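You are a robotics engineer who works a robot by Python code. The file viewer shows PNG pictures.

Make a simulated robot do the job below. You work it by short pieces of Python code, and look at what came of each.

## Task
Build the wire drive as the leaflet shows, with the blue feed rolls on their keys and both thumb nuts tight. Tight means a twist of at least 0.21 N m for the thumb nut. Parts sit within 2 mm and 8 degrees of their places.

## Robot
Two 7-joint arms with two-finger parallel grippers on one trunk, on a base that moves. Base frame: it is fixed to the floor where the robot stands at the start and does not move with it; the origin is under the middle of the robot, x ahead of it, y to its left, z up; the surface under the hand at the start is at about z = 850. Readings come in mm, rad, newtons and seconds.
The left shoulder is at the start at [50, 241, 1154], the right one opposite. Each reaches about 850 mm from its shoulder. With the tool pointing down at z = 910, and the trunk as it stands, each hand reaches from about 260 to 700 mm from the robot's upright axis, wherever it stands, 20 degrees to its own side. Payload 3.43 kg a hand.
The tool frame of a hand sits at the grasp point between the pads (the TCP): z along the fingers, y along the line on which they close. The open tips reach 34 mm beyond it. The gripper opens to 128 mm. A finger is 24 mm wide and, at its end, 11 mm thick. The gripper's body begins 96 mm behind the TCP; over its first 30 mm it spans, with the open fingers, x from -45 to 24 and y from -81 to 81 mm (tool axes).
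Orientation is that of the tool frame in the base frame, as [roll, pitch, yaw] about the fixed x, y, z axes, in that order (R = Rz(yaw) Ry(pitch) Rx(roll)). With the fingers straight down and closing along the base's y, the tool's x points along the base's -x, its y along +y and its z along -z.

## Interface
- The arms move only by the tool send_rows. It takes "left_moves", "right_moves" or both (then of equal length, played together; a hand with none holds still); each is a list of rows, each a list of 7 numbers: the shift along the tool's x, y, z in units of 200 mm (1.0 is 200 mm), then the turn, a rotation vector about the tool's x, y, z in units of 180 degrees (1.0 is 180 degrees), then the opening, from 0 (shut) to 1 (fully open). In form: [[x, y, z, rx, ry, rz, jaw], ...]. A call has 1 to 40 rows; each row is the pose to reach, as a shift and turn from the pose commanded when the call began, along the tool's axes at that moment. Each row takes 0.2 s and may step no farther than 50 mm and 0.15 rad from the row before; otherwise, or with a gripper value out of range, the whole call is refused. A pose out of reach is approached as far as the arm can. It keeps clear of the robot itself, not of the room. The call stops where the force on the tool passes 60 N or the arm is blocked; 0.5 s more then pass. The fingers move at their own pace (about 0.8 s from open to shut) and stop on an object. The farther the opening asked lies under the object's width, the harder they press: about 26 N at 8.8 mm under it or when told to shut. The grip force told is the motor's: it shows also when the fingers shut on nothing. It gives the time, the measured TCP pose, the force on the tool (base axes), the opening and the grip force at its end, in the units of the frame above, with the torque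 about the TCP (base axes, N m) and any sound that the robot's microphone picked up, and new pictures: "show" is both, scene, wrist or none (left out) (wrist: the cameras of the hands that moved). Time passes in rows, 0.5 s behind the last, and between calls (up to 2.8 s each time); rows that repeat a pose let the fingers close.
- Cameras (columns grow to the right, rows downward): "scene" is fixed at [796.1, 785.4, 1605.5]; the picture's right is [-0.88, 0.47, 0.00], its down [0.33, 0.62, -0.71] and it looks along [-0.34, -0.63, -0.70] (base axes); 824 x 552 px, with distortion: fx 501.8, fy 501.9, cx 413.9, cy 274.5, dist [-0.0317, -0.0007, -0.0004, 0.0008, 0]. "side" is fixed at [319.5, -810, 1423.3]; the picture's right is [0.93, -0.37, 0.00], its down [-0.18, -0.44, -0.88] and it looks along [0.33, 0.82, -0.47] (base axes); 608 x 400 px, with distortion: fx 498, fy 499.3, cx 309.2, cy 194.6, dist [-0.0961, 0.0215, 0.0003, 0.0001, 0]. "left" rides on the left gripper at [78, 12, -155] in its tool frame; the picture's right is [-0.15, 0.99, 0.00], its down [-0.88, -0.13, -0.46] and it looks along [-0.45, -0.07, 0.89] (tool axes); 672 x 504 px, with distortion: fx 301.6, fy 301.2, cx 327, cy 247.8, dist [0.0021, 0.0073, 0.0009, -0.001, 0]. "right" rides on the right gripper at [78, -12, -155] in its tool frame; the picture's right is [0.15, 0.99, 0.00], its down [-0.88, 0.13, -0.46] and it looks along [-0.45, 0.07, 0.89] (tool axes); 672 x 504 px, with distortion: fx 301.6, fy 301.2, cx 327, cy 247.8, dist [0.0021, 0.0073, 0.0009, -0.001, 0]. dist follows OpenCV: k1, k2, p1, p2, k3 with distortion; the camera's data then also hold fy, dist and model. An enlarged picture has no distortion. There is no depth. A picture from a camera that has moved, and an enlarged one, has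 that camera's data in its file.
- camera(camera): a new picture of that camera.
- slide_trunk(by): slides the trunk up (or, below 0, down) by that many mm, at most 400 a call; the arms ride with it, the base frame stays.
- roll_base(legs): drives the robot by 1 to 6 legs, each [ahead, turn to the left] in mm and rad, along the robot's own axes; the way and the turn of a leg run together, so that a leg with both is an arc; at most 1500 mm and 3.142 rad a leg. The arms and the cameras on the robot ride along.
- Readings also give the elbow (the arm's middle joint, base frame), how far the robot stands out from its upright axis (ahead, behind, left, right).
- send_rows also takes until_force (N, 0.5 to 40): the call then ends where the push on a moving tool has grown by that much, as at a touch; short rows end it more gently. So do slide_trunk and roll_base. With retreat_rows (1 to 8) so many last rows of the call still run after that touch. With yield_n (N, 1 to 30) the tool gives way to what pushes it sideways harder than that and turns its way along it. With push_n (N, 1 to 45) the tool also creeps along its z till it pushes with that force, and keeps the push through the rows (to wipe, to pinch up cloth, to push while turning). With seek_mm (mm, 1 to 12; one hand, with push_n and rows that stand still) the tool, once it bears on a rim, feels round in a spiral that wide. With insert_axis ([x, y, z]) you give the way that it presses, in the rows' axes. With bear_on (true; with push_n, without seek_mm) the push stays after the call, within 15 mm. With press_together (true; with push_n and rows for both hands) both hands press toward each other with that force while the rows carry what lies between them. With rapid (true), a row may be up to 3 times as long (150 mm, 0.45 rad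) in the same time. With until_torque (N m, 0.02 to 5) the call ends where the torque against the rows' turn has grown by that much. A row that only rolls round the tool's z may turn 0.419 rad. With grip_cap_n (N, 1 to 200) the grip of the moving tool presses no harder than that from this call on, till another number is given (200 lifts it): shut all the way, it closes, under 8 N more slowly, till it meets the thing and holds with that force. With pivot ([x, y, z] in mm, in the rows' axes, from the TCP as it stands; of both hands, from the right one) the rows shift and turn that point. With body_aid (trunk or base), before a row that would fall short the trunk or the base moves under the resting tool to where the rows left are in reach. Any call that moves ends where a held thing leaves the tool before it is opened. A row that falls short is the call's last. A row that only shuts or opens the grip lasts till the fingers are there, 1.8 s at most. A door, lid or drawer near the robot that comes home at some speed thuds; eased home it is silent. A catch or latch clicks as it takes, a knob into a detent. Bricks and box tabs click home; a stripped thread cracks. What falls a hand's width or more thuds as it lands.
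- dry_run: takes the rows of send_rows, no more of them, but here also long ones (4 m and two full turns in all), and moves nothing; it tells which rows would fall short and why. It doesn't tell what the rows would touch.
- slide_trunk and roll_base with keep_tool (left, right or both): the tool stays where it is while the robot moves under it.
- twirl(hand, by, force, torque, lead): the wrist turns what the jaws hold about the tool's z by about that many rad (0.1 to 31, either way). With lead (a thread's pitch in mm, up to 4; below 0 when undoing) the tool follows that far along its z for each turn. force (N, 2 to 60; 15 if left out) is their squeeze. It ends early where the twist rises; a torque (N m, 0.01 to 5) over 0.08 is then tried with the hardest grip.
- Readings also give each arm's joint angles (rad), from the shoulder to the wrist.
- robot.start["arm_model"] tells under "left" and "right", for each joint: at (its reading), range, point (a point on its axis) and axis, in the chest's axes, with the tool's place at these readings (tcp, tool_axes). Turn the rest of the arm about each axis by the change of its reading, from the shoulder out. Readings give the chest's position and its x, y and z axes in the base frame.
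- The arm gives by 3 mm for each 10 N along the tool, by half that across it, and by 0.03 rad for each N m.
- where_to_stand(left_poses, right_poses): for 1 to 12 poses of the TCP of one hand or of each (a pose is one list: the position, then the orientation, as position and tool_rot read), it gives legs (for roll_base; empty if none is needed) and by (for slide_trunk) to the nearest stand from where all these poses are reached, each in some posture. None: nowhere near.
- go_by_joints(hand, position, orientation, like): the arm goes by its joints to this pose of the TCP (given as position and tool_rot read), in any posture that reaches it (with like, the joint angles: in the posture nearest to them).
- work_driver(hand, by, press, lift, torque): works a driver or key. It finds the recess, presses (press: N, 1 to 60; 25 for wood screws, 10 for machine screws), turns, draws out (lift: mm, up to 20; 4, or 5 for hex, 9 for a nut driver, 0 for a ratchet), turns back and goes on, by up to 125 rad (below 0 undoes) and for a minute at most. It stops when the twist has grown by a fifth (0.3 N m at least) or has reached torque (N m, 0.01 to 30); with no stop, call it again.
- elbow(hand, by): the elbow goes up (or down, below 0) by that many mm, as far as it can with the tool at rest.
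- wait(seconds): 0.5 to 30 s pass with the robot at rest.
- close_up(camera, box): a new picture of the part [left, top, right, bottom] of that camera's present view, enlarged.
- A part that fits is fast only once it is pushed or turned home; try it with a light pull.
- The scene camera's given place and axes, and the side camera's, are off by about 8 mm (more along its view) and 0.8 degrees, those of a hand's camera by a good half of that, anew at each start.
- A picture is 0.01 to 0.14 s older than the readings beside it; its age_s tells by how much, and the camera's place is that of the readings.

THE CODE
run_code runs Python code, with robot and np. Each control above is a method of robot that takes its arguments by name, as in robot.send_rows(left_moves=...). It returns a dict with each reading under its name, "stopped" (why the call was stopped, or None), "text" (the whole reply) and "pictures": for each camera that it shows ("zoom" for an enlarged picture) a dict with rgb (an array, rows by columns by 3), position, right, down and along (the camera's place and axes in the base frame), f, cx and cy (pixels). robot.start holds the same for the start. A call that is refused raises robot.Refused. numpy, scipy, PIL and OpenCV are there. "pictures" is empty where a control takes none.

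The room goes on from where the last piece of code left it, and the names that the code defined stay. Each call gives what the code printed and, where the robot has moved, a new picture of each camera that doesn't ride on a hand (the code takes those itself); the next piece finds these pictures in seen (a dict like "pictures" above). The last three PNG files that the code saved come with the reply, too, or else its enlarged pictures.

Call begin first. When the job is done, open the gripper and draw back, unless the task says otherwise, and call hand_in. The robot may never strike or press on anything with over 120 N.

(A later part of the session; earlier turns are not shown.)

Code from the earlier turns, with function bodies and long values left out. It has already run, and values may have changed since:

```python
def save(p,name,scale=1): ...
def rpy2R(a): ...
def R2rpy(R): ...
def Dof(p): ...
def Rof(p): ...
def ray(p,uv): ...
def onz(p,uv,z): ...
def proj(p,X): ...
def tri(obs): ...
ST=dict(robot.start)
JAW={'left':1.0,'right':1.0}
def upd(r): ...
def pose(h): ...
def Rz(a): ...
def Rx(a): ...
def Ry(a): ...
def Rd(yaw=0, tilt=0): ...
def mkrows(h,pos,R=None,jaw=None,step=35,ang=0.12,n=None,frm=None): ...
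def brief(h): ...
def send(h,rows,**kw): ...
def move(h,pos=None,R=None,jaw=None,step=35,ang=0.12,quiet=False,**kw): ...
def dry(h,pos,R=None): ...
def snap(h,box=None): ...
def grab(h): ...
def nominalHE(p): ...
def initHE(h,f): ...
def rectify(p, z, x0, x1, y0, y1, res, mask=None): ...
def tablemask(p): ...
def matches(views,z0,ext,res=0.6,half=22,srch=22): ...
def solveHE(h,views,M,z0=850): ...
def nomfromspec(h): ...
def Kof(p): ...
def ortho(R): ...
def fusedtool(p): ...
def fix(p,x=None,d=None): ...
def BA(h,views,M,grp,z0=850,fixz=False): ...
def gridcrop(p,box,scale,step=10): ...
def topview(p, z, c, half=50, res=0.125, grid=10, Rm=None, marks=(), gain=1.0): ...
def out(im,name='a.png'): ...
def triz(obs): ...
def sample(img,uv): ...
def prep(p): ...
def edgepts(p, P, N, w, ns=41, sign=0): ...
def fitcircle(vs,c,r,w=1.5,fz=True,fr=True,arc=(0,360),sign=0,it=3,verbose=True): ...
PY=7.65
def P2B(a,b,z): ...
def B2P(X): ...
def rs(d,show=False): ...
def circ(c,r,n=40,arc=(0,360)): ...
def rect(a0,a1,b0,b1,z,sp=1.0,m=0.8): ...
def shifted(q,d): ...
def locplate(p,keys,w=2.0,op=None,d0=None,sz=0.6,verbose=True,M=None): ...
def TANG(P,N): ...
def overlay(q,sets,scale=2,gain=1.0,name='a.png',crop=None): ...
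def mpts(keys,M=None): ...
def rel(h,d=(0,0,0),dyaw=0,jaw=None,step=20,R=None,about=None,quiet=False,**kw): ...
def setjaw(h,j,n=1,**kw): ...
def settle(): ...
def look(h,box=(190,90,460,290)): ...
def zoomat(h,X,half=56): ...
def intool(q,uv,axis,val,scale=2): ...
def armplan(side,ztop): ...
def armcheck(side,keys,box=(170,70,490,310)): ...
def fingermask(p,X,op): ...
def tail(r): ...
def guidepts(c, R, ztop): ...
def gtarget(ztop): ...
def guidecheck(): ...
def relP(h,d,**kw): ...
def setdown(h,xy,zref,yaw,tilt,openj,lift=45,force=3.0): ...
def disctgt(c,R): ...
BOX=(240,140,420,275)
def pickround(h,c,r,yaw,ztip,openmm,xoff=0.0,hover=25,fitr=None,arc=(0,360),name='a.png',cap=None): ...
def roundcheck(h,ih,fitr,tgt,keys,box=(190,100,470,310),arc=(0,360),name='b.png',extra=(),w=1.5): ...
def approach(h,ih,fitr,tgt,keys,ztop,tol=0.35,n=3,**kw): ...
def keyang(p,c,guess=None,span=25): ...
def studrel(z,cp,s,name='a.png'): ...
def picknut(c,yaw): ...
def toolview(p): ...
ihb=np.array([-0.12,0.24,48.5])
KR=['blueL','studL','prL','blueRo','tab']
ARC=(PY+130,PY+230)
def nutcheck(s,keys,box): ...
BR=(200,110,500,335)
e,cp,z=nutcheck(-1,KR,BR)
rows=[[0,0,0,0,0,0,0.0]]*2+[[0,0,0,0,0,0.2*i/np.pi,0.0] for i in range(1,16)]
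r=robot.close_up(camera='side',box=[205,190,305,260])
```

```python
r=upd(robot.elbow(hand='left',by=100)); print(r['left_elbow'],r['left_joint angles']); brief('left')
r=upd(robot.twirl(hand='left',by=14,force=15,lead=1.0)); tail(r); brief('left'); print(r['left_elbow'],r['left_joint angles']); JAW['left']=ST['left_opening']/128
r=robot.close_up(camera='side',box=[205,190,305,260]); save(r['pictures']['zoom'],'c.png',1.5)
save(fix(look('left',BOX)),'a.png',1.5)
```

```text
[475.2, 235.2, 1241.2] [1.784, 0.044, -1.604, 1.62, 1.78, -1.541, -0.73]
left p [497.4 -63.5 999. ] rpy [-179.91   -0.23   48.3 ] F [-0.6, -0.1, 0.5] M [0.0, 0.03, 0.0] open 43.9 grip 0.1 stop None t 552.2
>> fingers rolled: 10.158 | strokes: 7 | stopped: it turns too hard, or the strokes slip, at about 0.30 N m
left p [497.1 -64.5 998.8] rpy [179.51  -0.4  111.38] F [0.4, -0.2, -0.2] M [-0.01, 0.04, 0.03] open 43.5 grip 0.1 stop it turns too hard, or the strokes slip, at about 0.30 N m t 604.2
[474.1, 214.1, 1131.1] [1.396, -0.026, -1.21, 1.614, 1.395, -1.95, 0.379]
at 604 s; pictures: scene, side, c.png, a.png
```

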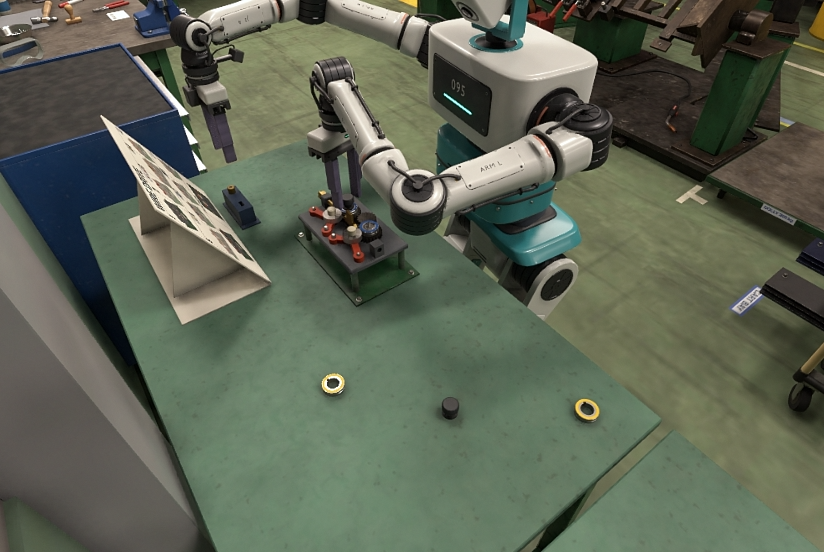

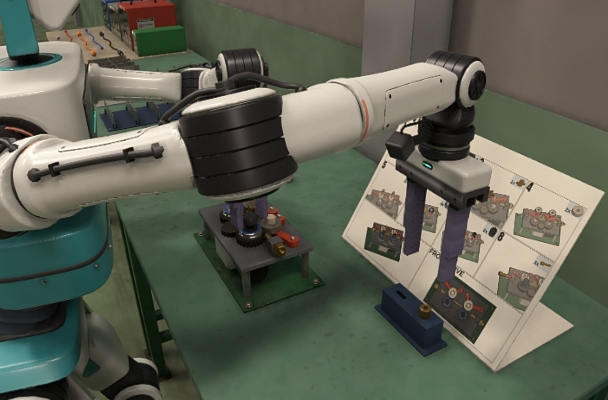

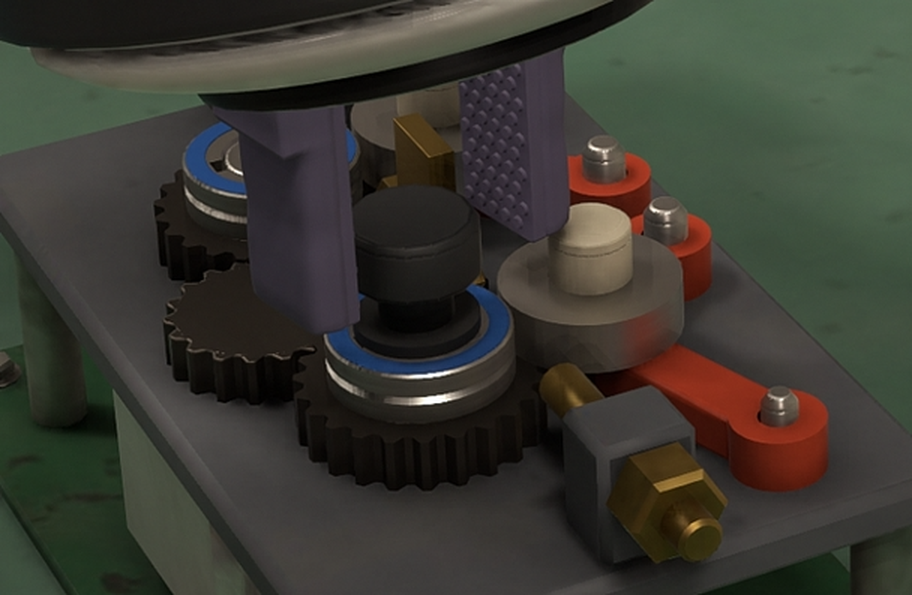

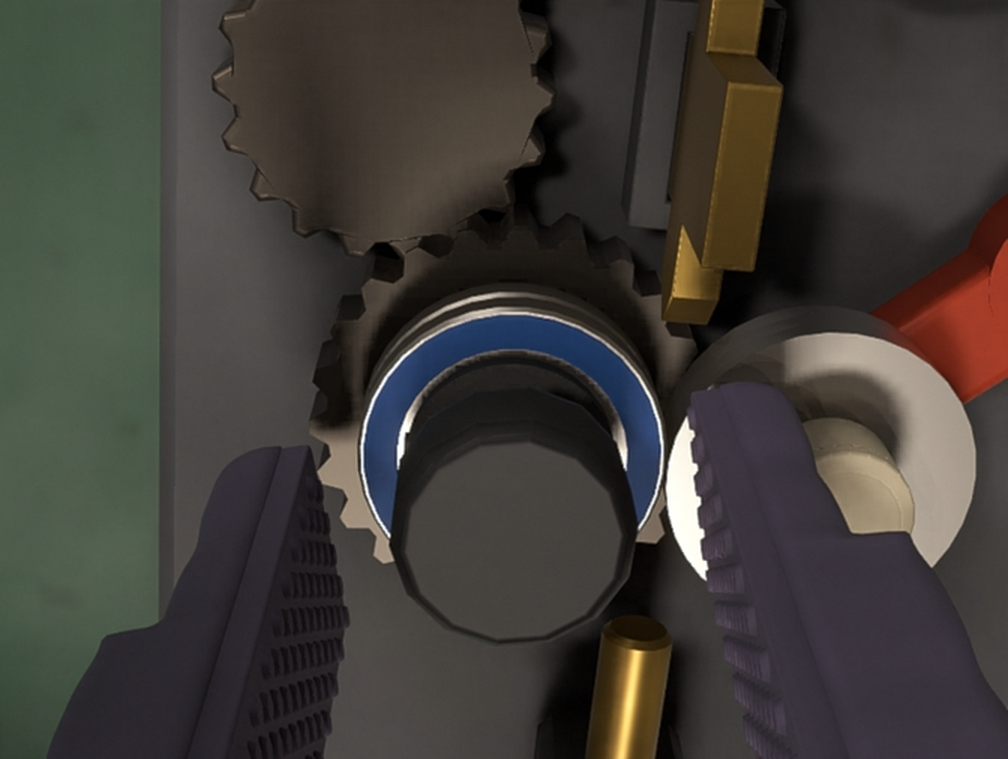

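```python
def meanM(h,n=6):
    m=[];f=[]
    for i in range(n):
        settle(); m.append(ST[h+'_moment']); f.append(ST[h+'_ft_force'])
    return np.mean(m,0),np.mean(f,0)
def nutphase(p,ztop=975.7,s=-1):
    c=fitcircle([p],p['ft']+p['fR']@np.array([0,0.25,p['ft'][2]-ztop]),12.45,fz=False,fr=False,w=1.5,verbose=False)
    th=np.radians(np.arange(0,360,1.0)); N=np.c_[np.cos(th),np.sin(th),0*th]
    U,g,ok=edgepts(p,c[:3]+12.45*N,N,0.6); X=onz(p,U,c[2])-c[:3]; r=np.linalg.norm(X[:,:2],axis=1); a=np.arctan2(X[:,1],X[:,0])
    r=r-np.polyval(np.polyfit(np.cos(a),r,1),np.cos(a)); zf=(np.clip(r,-.3,.3)*np.exp(14j*a)).mean()
    return np.degrees(np.angle(zf))/14,abs(zf)
def provetorque(target=0.27,nmax=14,dstep=0.012):
    r=upd(robot.elbow(hand='left',by=80))
    m0,f0=meanM('left'); print('free',m0.round(3),f0)
    send('left',[[0,0,0,0,0,0,0.0]]*3,grip_cap_n=200); brief('left')
    m,f=meanM('left'); print('gripped',m.round(3),f)
    for i in range(nmax):
        r=send('left',[[0,0,0,0,0,dstep*k/3/np.pi,0.0] for k in (1,2,3)]); tail(r)
        m,f=meanM('left',4); ph=nutphase(fix(zoomat('left',pose('left')[0]+[0,0,-23],45)))
        print(i,'Mz %.3f'%(m[2]-m0[2]),'F',f,'yaw %.2f'%np.degrees(ST['left_tool_rot'][2]),'j7',ST['left_joint angles'][6],'nut phase %.2f %.2f'%ph,'open',ST['left_opening'])
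        if abs(m[2]-m0[2])>=target: break
    return m0
m0=provetorque()
```

```text
free [-0.    0.01  0.  ] [-0.35  0.08 -0.38]
left p [497.1 -64.5 998.9] rpy [179.51  -0.4  111.38] F [0.2, 0.4, 0.4] M [0.0, 0.02, -0.01] open 27.4 grip 25.9 stop None t 609.3
gripped [ 0.    0.01 -0.01] [0.08 0.15 0.12]
0 Mz 0.112 F [-0.6   0.27 -0.3 ] yaw 110.92 j7 0.387 nut phase -6.63 0.02 open 27.4
1 Mz 0.040 F [-0.15  0.05  0.  ] yaw 110.24 j7 0.372 nut phase -7.06 0.02 open 27.4
2 Mz 0.150 F [ 0.23 -0.03  0.88] yaw 109.72 j7 0.363 nut phase -8.47 0.03 open 27.4
3 Mz 0.142 F [-0.13  0.28 -0.  ] yaw 108.69 j7 0.347 nut phase -8.65 0.03 open 27.4
4 Mz 0.108 F [-0.12 -0.02  0.3 ] yaw 108.40 j7 0.34 nut phase -9.08 0.02 open 27.4
5 Mz 0.147 F [-0.33  0.3   0.08] yaw 107.37 j7 0.325 nut phase -12.39 0.03 open 27.4
6 Mz 0.172 F [-0.2 -0.2 -0.1] yaw 106.97 j7 0.316 nut phase -12.26 0.03 open 27.4
7 Mz 0.137 F [-0.35  0.25  0.25] yaw 106.00 j7 0.3 nut phase 12.66 0.04 open 27.4
8 Mz 0.125 F [-0.35  0.47 -0.33] yaw 105.54 j7 0.293 nut phase 11.88 0.03 open 27.4
9 Mz 0.150 F [-0.53  0.02 -0.4 ] yaw 104.68 j7 0.276 nut phase 11.23 0.04 open 27.4
10 Mz 0.170 F [-0.1   0.15 -0.4 ] yaw 104.34 j7 0.269 nut phase 10.33 0.04 open 27.4
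11 Mz 0.163 F [-0.02 -0.25  0.08] yaw 103.19 j7 0.251 nut phase 11.70 0.03 open 27.4
12 Mz 0.158 F [-0.07  0.33 -0.17] yaw 102.85 j7 0.243 nut phase 9.34 0.04 open 27.4
13 Mz 0.175 F [0.1  0.12 0.23] yaw 101.76 j7 0.227 nut phase 8.32 0.03 open 27.4
at 651 s; pictures: scene, side, 774_zoom.png, 781_zoom.png, 788_zoom.png
```

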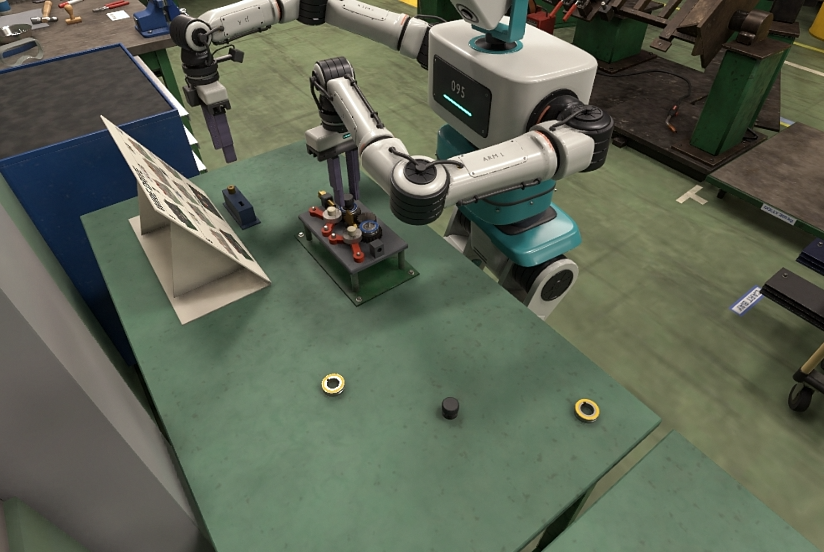

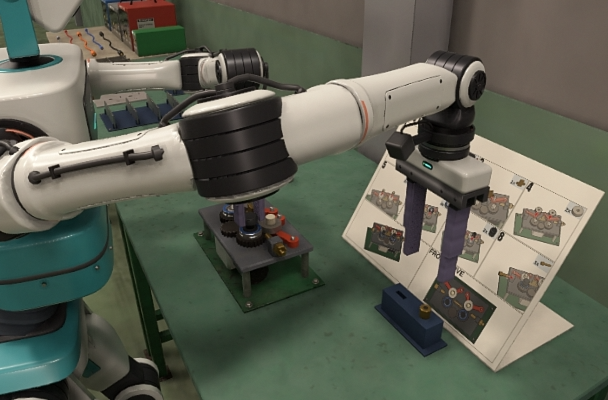

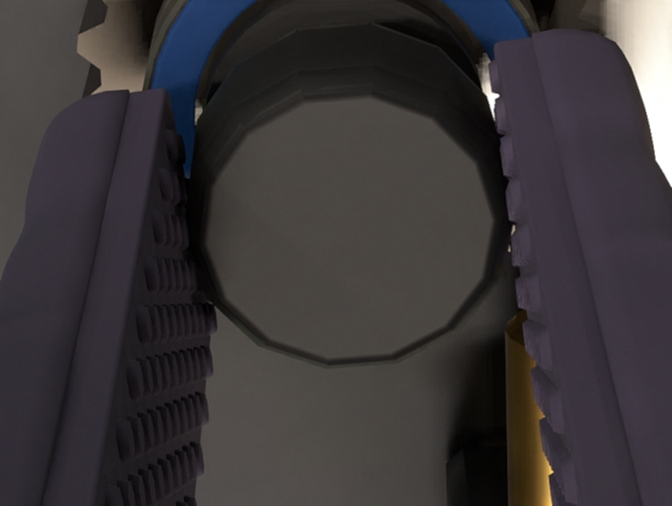

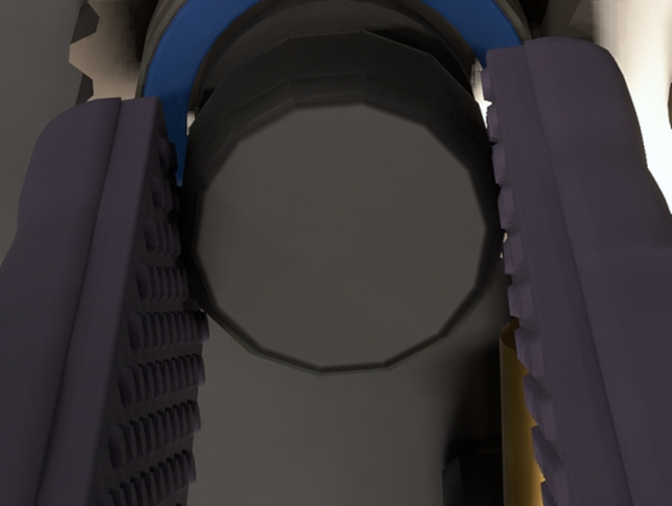

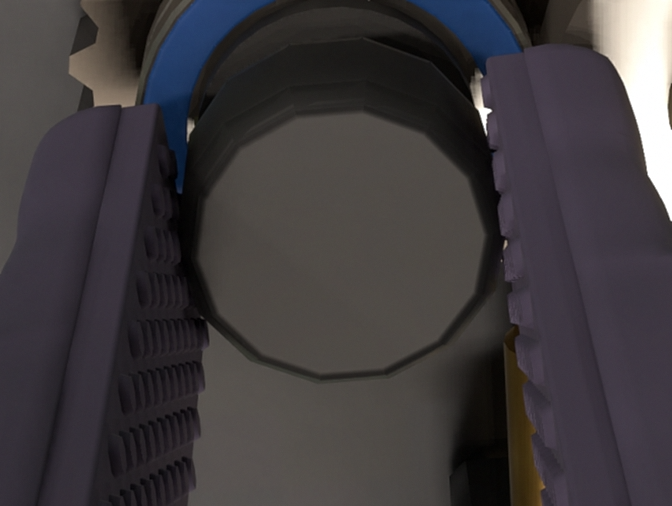

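```python
def tstep(da,n=4,**kw):
    r=send('left',[[0,0,0,0,0,da*k/n/np.pi,0.0] for k in range(1,n+1)],**kw); tail(r)
    seq=[ST['left_moment'][2]]
    for i in range(7): settle(); seq.append(ST['left_moment'][2])
    p=fix(snap('left',[275,190,385,272])); ph=nutphase(p)
    print('Mz',seq,'mean %.3f'%np.mean(seq),'F',ST['left_ft_force'],'yaw %.2f'%np.degrees(ST['left_tool_rot'][2]),'nut phase %.2f'%ph[0],'open',ST['left_opening'])
    return np.mean(seq),p
ims=[]
for i in range(6):
    m,p=tstep(0.06); ims.append(p['rgb'][::2,::2])
    if m>0.26: break
out(np.hstack(ims[-4:]))
```

```text
Mz [0.32, 0.2, 0.14, 0.1, 0.14, 0.08, 0.1, 0.11] mean 0.149 F [0.4, -0.3, 0.4] yaw 98.66 nut phase 6.85 open 27.4
Mz [0.32, 0.19, 0.13, 0.09, 0.1, 0.1, 0.04, 0.04] mean 0.126 F [-0.2, 1.3, -0.3] yaw 95.23 nut phase 1.58 open 27.4
Mz [0.32, 0.24, 0.19, 0.11, 0.12, 0.1, 0.08, 0.08] mean 0.155 F [-0.7, -0.2, 1.0] yaw 91.79 nut phase -1.02 open 27.4
Mz [0.35, 0.22, 0.18, 0.13, 0.08, 0.09, 0.1, 0.1] mean 0.156 F [-0.2, 0.7, 0.0] yaw 88.12 nut phase -4.91 open 27.4
Mz [0.34, 0.24, 0.15, 0.14, 0.1, 0.13, 0.07, 0.09] mean 0.158 F [0.4, 0.1, -0.3] yaw 84.68 nut phase -8.34 open 27.4
Mz [0.41, 0.33, 0.26, 0.18, 0.12, 0.12, 0.04, 0.12] mean 0.198 F [0.5, -0.5, -0.1] yaw 81.42 nut phase -11.80 open 27.4
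at 679 s; pictures: scene, side, a.png
```

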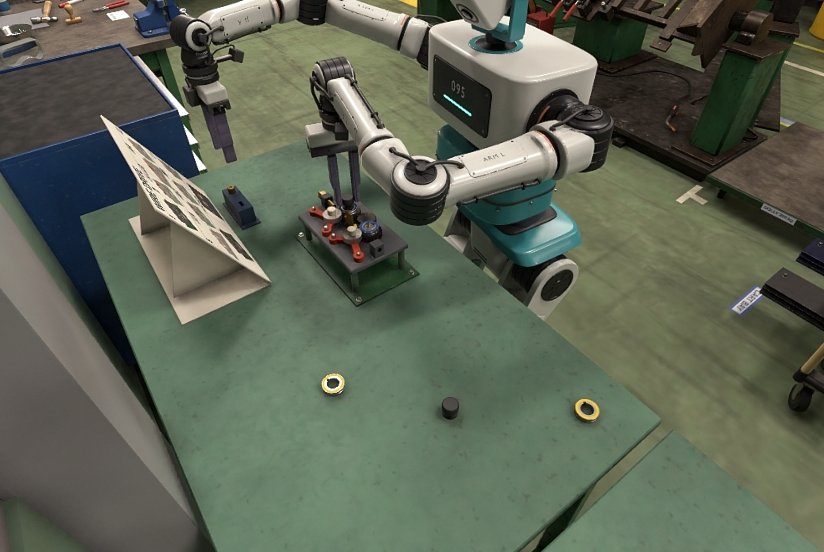

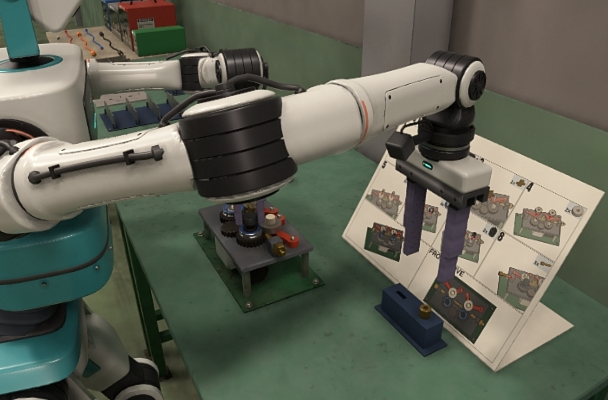

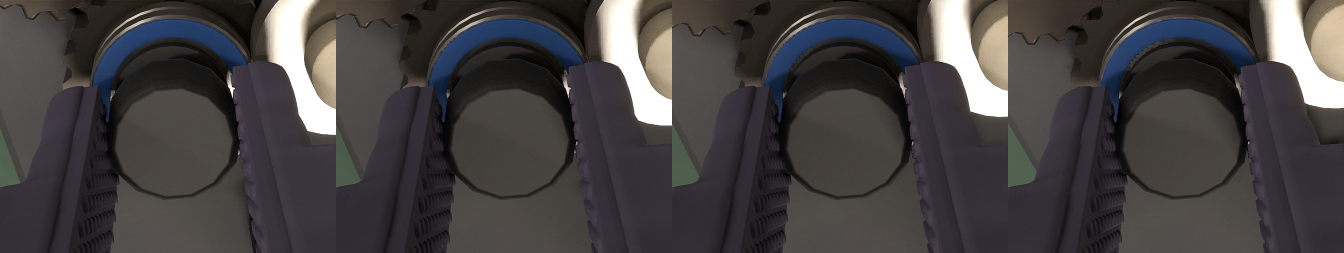

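```python
setjaw('left',38/128,n=2)
rel('left',[0,0,30],step=6,quiet=True); rel('left',[0,0,30],step=20,quiet=True)
r=upd(robot.elbow(hand='left',by=80))
move('left',[530,400,1040],Rd(0),jaw=0.4,quiet=True)
move('left',[530,423,945],Rd(0)); settle(); print(ST['left_joint angles'])
NB=fix(zoomat('left',[530,423,868],70))
out(topview(NB,876.4,(530,423),25,0.07,5,gain=2.0))
```

```text
left p [496.9 -64.4 998.9] rpy [179.79  -0.34  81.42] F [0.2, 0.0, -0.3] M [-0.01, -0.01, 0.0] open 38.6 grip 0.0 stop None t 679.5
left p [530.7 425.2 944.9] rpy [179.85  -0.06 179.45] F [0.3, -0.6, -0.6] M [-0.03, 0.03, 0.0] open 51.8 grip 0.1 stop None t 687.9
[2.091, 1.337, -2.152, 1.834, 1.663, -1.473, 0.45]
at 688 s; pictures: scene, side, a.png
```

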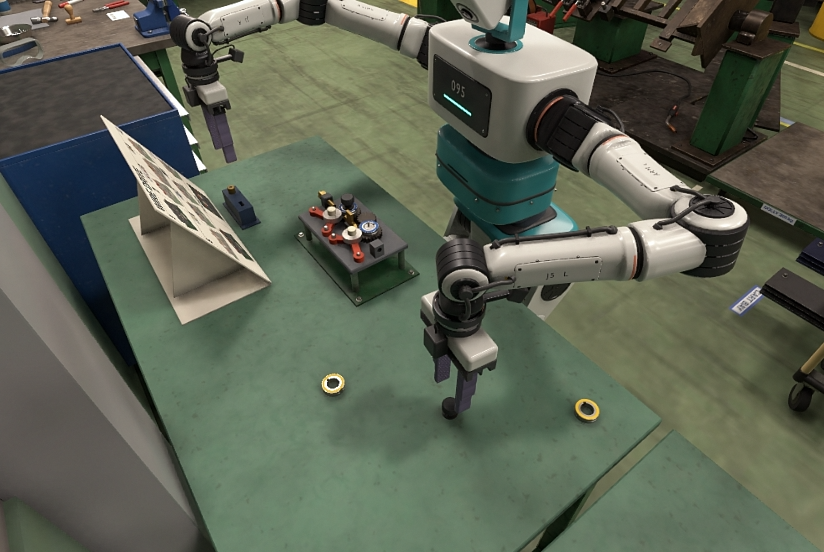

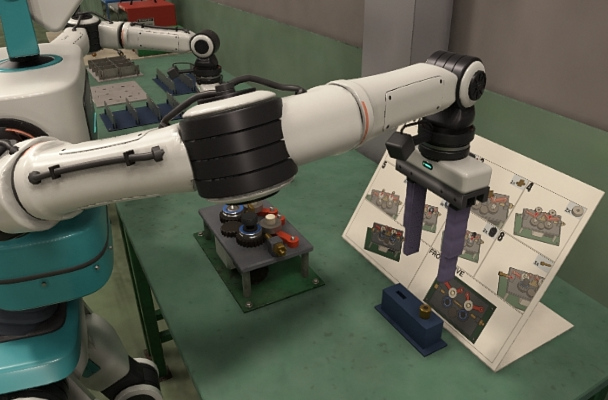

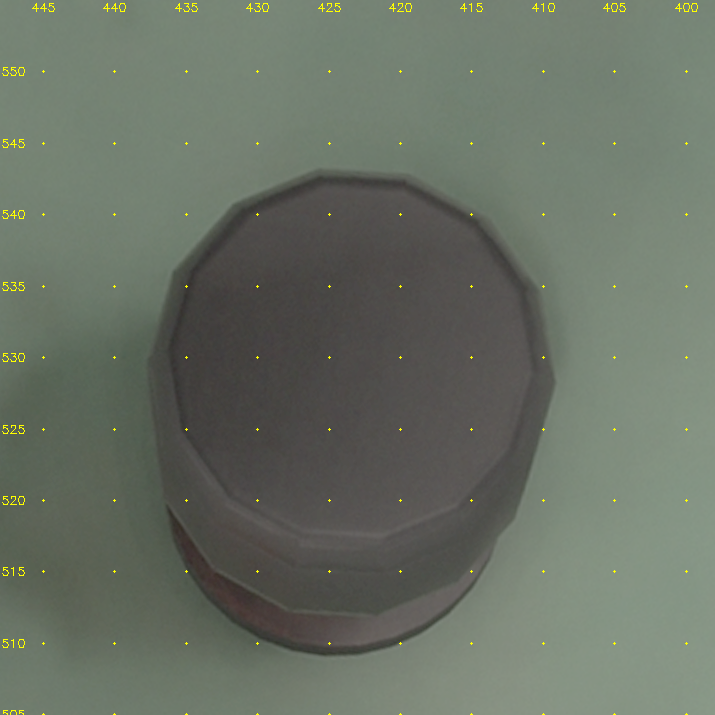

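```python
ih=picknut(np.array([529.9,423.3,876.4]),9.4)
zt=pose('left')[0][2]; p=fix(snap('left',[275,190,385,272])); zb=p['ft'][2]-850
rel('left',[0,0,30],step=5,quiet=True); settle()
T=toolview(fix(zoomat('left',pose('left')[0]+[0,0,-28],45)))
c=fitcircle([T],[0,0,-zb],13.5,fz=False,fr=False,w=1.2,arc=(130,230)); ihb=np.array([-c[0],c[1],zb]); print(ihb)
out(topview(T,-zb+26.4,(-3,0),22,0.07,5,gain=2.2),'c.png')
move('left',[520,300,1060],Rd(PY),step=25,quiet=True)
R=Rd(PY); TG=(-21,42)
move('left',P2B(*TG,1005)-R@ihb,R,step=25,quiet=True)
move('left',P2B(*TG,978)-R@ihb,R,step=6); settle()
KL=['blueRo','prR','blueLo','tab','block']; BL=(170,110,470,335)
e,cp,z=nutcheck(1,KL,BL)
```

```text
circle [530.11 423.36 876.4   12.45] medres 0.19 71
circle [530.81 423.58 876.4   12.45] medres 0.11 69
rel [-0.29  0.02 23.02]
left p [530.6 424.2 899.1] rpy [ 179.91   -0.06 -170.51] F [-0.5, 0.8, 0.5] M [0.0, 0.04, -0.02] open 27.4 grip 25.9 stop None t 693.7
circle [530.73 423.85 876.4   12.45] medres 0.16 72
in hand [-0.3   0.23 22.97] tcp [530.5  423.53 899.37]
circle [ -0.27   0.19 -49.37  13.5 ] medres 0.02 72
[ 0.27  0.19 49.37]
left p [ 485.2   18.7 1027.7] rpy [ 179.85    0.17 -172.46] F [-0.2, 0.0, 0.2] M [-0.01, -0.02, -0.04] open 27.4 grip 26.5 stop None t 702.7
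loc d [-0.44 -1.2   0.1 ] med 0.08 {'blueRo': (50, 0.1), 'prR': (51, 0.09), 'blueLo': (50, 0.06), 'tab': (23, 0.07), 'block': (77, 0.07)}
in hand [ 0.17  0.19 49.37] top at [-20.88  41.01 978.57] err [-0.12  0.99] tilt [0.15 0.14]
ring at [-20.3   41.86 949.3 ] nut bottom [-20.98  41.   978.57] err [0.68 0.86]
at 703 s; pictures: scene, side, c.png, b.png, a.png
```

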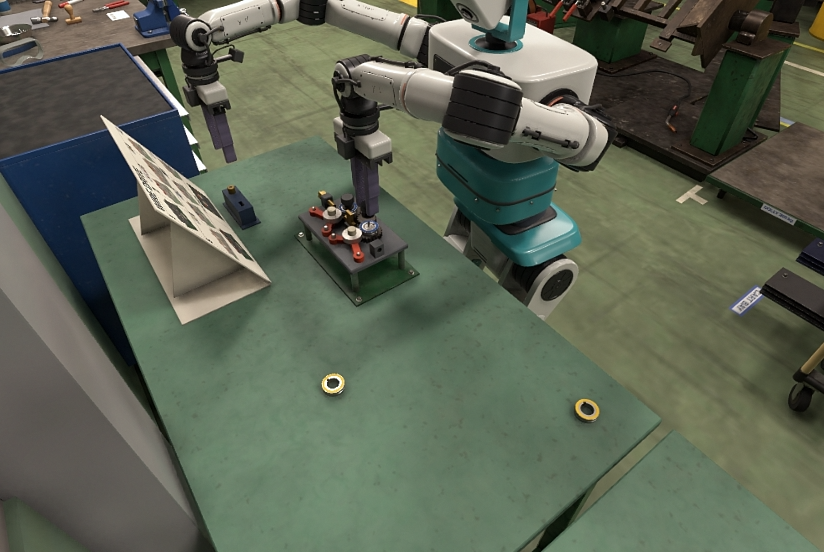

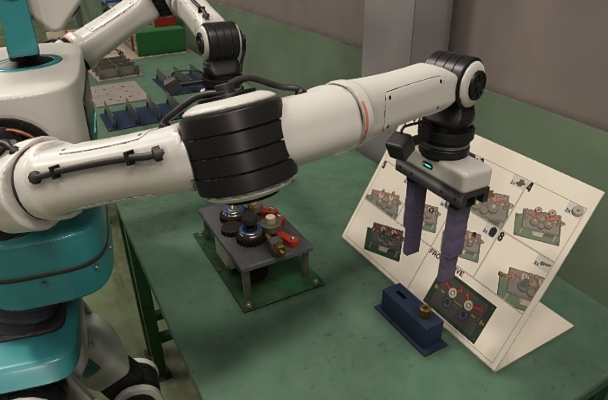

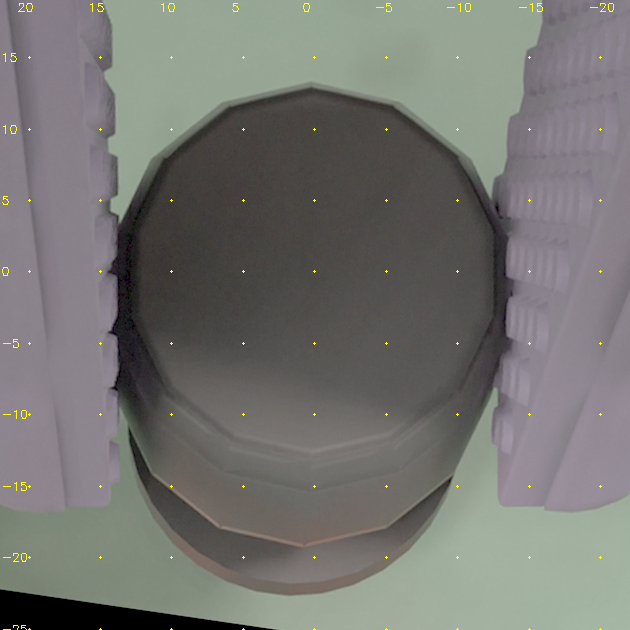

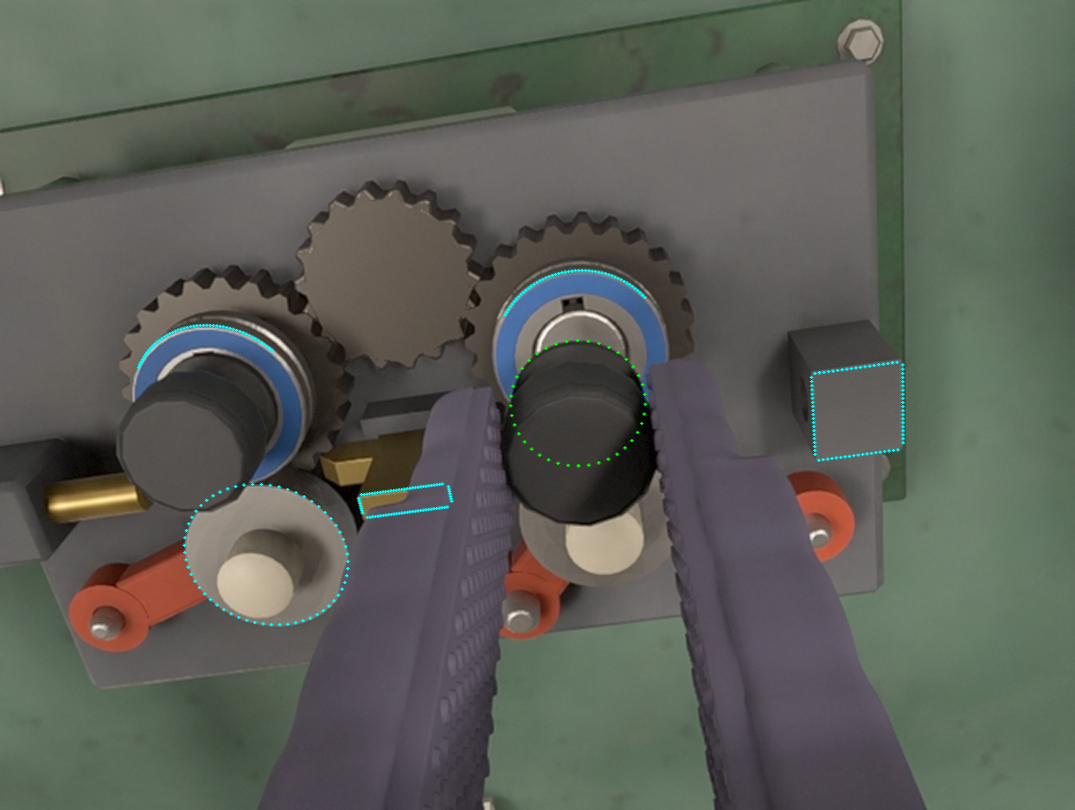

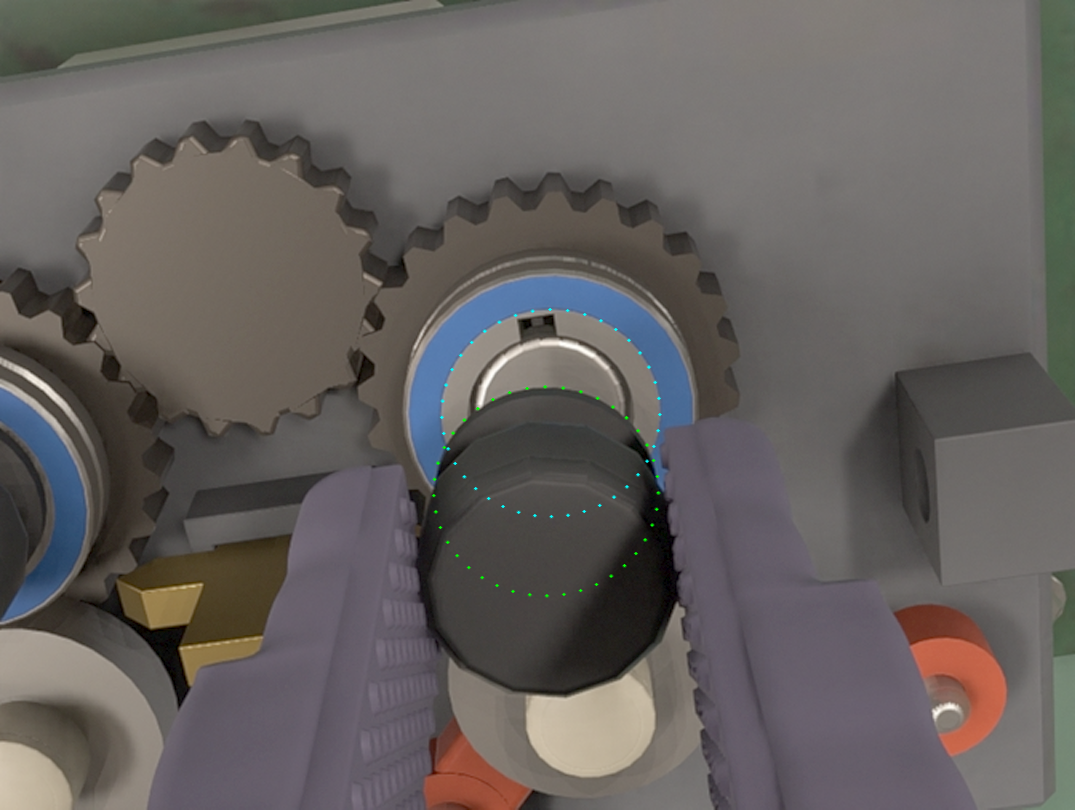

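```python
relP('left',[e[0]-0.2,e[1],962-cp[2]],step=3,quiet=True); settle()
for i in range(4):
    e,cp,z=nutcheck(1,KL,BL); e=e-[0.2,0]
    if np.linalg.norm(e)<0.5: break
    relP('left',[0.6*e[0],0.6*e[1],-0.2],quiet=True); settle()
r=rel('left',[0,0,-13],step=0.5,until_force=3.0); tail(r); settle()
e,cp,z=nutcheck(1,KL,BL)
if cp[2]<954.5:
    rows=[[0,0,0,0,0,0,0.0]]*2+[[0,0,0,0,0,0.2*i/np.pi,0.0] for i in range(1,16)]
    r=send('left',rows,push_n=4,until_torque=0.15); tail(r); brief('left')
r=robot.close_up(camera='scene',box=[310,185,420,260]); save(r['pictures']['zoom'],'c.png',1.2)
```

```text
loc d [-0.94 -0.41  0.86] med 0.10 {'blueRo': (50, 0.13), 'prR': (51, 0.08), 'blueLo': (50, 0.06), 'tab': (11, 0.07), 'block': (77, 0.15)}
in hand [ 0.38  0.54 49.37] top at [-20.46  41.87 961.65] err [-0.54  0.13] tilt [0.1  0.11]
ring at [-20.27  41.88 949.3 ] nut bottom [-20.35  41.52 961.65] err [0.08 0.36]
TEXT: time: 710.0 | stopped: stopped in row 22 (left hand): the force on the tool changed by as much as was asked; the commanded pose now lies on the row's line, as far along as the tool got
left p [ 485.3   17.9 1002.8] rpy [ 179.85    0.06 -172.46] F [0.3, 0.1, -0.2] M [0.03, 0.01, 0.01] open 27.4 grip 26.1 stop stopped in row 22 (left hand): the force on the tool changed by as much as was asked; the commanded pose now lies on the row's line, as far along as the tool got t 710.0
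>> stopped in row 22 (left hand): the force on the tool changed by as much as was asked; the commanded pose now lies on the row's line, as far along as the tool got
loc d [0.34 0.23 0.27] med 0.08 {'blueRo': (50, 0.11), 'prR': (49, 0.08), 'blueLo': (50, 0.08), 'tab': (7, 0.12), 'block': (76, 0.05)}
in hand [ 0.28  0.19 49.37] top at [-20.62  41.83 953.36] err [-0.38  0.17] tilt [0.02 0.1 ]
ring at [-20.24  41.8  949.3 ] nut bottom [-20.6   41.82 953.36] err [ 0.37 -0.02]
left p [ 486.7   19.3 1001.6] rpy [179.97  -0.11  15.7 ] F [2.7, -1.8, 1.9] M [0.02, 0.09, 0.0] open 27.4 grip 25.4 stop None t 714.3
at 714 s; pictures: scene, side, b.png, a.png, c.png
```

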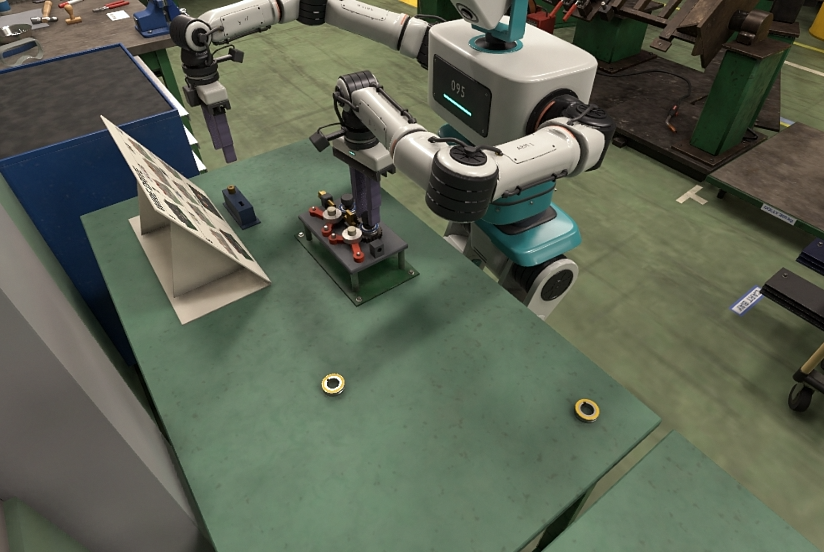

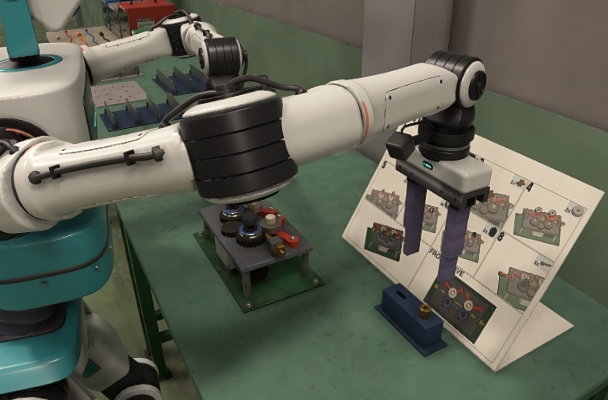

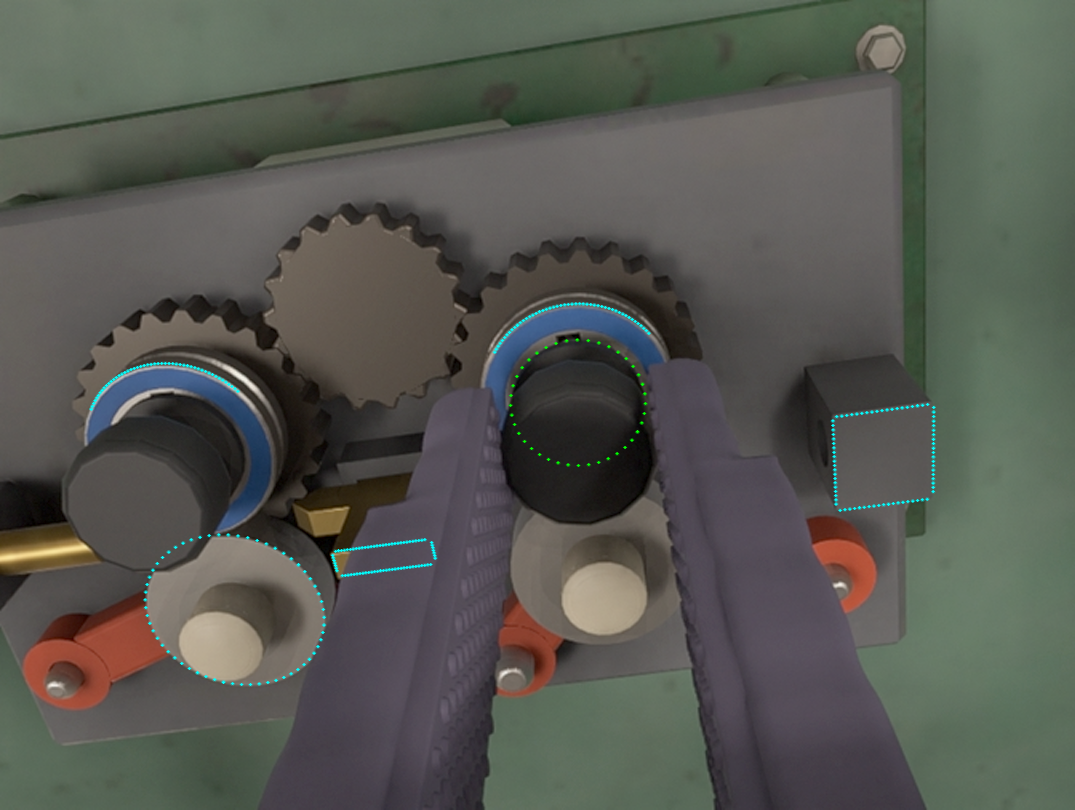

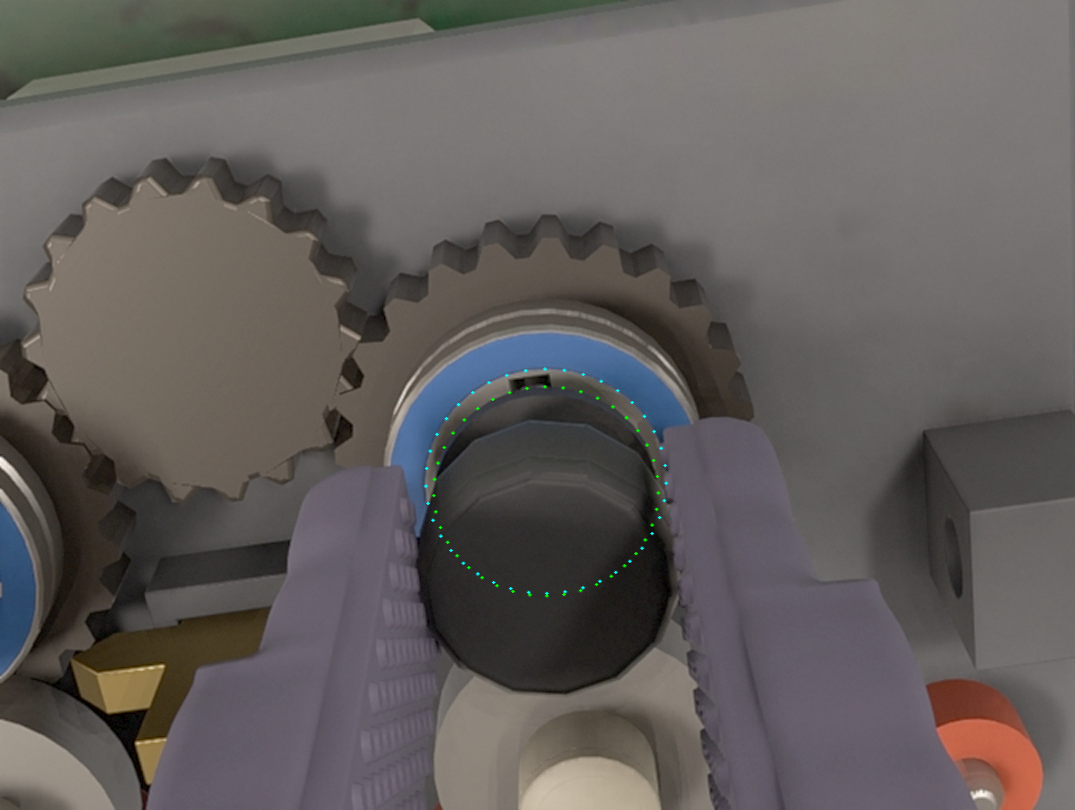

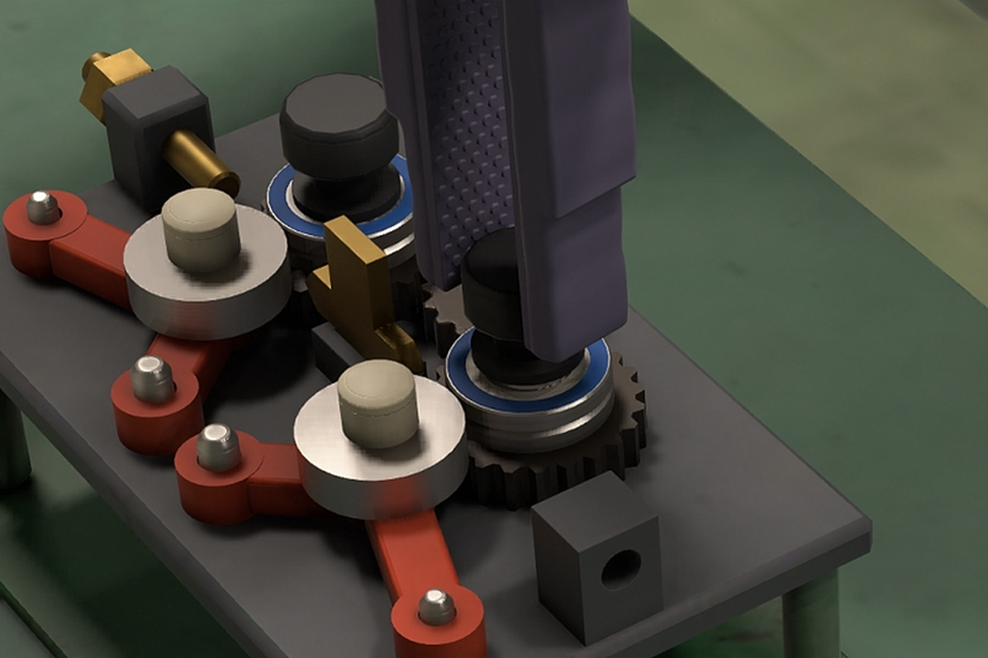

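```python
for k,by in enumerate((12,14)):
    upd(robot.elbow(hand='left',by=60))
    r=upd(robot.twirl(hand='left',by=by,force=15,lead=1.0)); tail(r); brief('left'); print(r['left_elbow'],r['left_joint angles']); JAW['left']=ST['left_opening']/128
    if r['stopped']: break
r=robot.close_up(camera='scene',box=[310,185,420,260]); save(r['pictures']['zoom'],'c.png',1.2)
save(fix(look('left',BOX)),'a.png',1.5)
```

```text
>> fingers rolled: 12.008 | strokes: 5
left p [ 486.7   19.6 1000. ] rpy [-179.51    0.29   47.73] F [1.3, 0.4, 0.3] M [0.03, 0.0, 0.02] open 42.7 grip 0.1 stop None t 761.1
[474.1, 303.0, 1147.6] [1.461, 0.267, -1.264, 1.883, 1.564, -1.871, -0.709]
>> fingers rolled: 10.158 | strokes: 7 | stopped: it turns too hard, or the strokes slip, at about 0.31 N m
left p [486.2  18.8 998.1] rpy [-179.97   -0.69  111.33] F [-0.6, -0.4, -0.5] M [0.03, -0.02, 0.0] open 43.5 grip 0.0 stop it turns too hard, or the strokes slip, at about 0.31 N m t 816.0
[476.4, 297.3, 1133.2] [1.401, 0.244, -1.206, 1.885, 1.513, -1.939, 0.4]
at 816 s; pictures: scene, side, c.png, a.png
```

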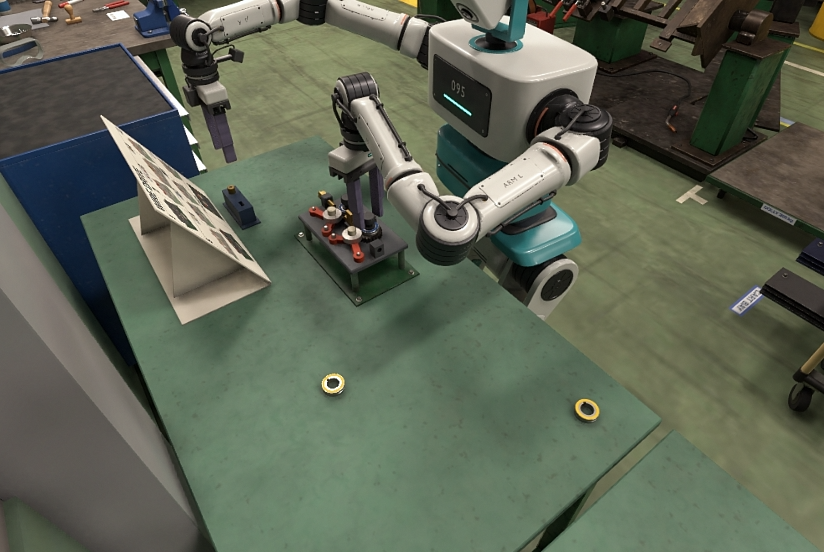

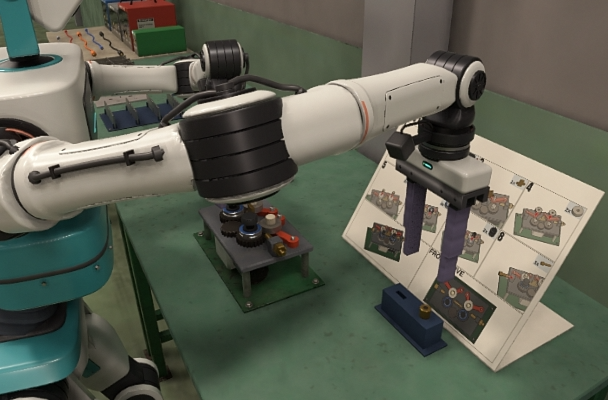

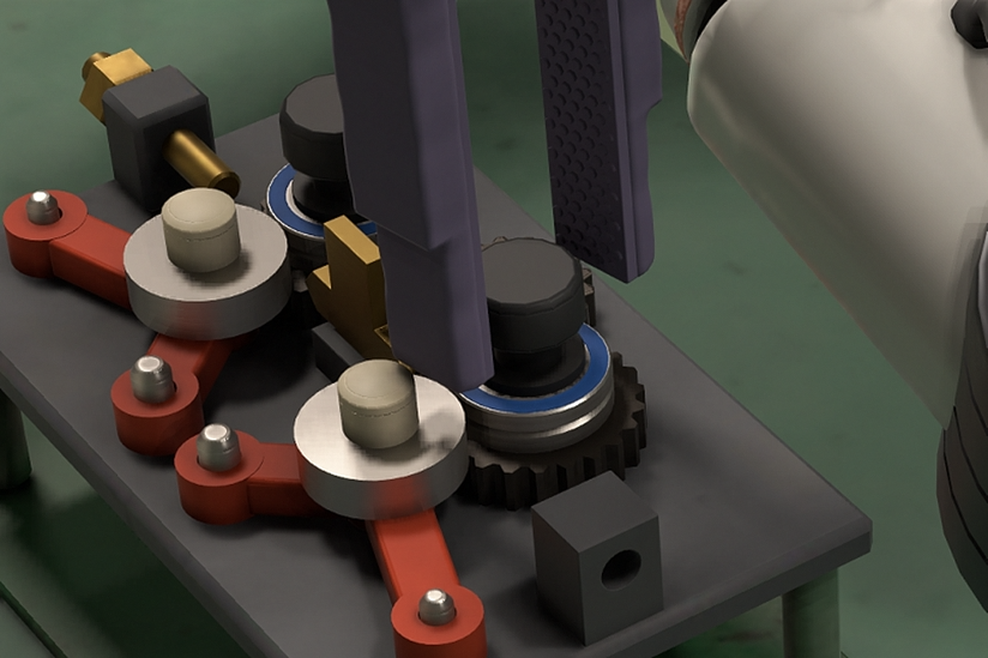

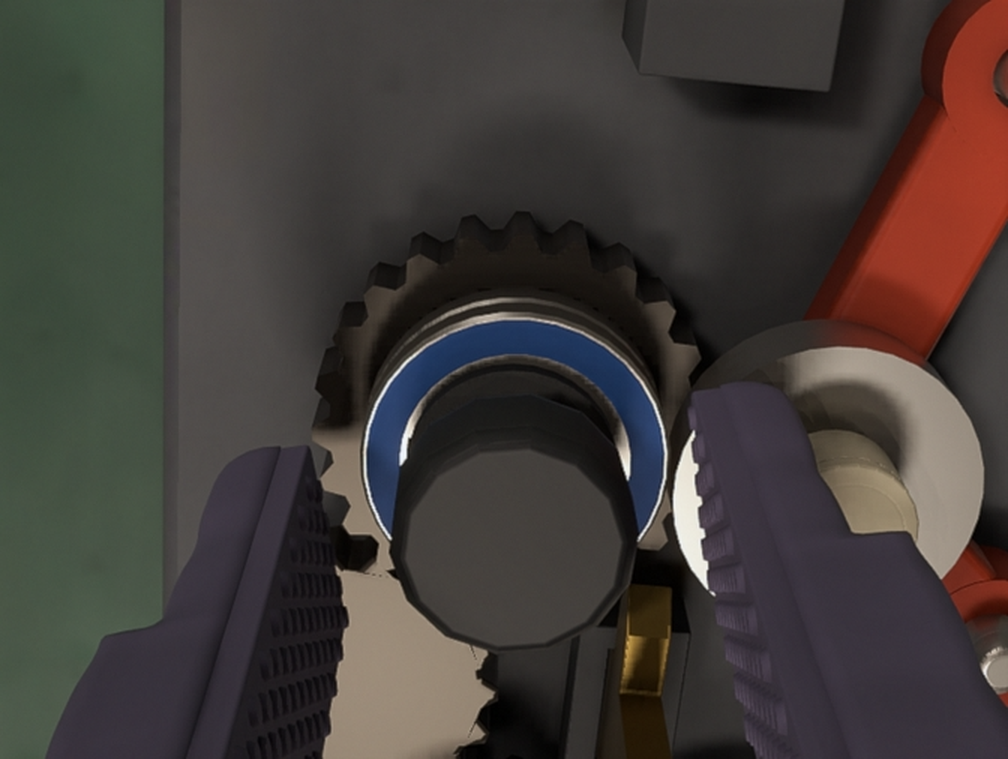

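```python
upd(robot.elbow(hand='left',by=100))
send('left',[[0,0,0,0,0,0,0.0]]*3,grip_cap_n=200); brief('left')
for i in range(5):
    r=send('left',[[0,0,0,0,0,0.06*k/4/np.pi,0.0] for k in range(1,5)]); tail(r)
    m=[ST['left_moment'][2]]; settle(); m.append(ST['left_moment'][2]); settle(); m.append(ST['left_moment'][2])
    print(i,m,'yaw %.1f'%np.degrees(ST['left_tool_rot'][2]),ST['left_ft_force'],ST['left_opening'])
    if m[0]>=0.31 and i>=1: break
```

```text
left p [486.2  18.9 998.1] rpy [-179.97   -0.69  111.27] F [0.5, 0.3, -0.1] M [0.03, 0.06, 0.01] open 27.6 grip 25.7 stop None t 818.1
0 [0.25, 0.18, 0.18] yaw 107.9 [0.8, 0.2, 1.1] 27.6
1 [0.25, 0.19, 0.13] yaw 104.7 [0.0, 0.3, -0.4] 27.6
2 [0.28, 0.22, 0.15] yaw 101.1 [-0.2, -0.2, 0.3] 27.6
3 [0.31, 0.22, 0.12] yaw 97.8 [0.5, -0.7, 0.8] 27.6
at 826 s; pictures: scene, side
```

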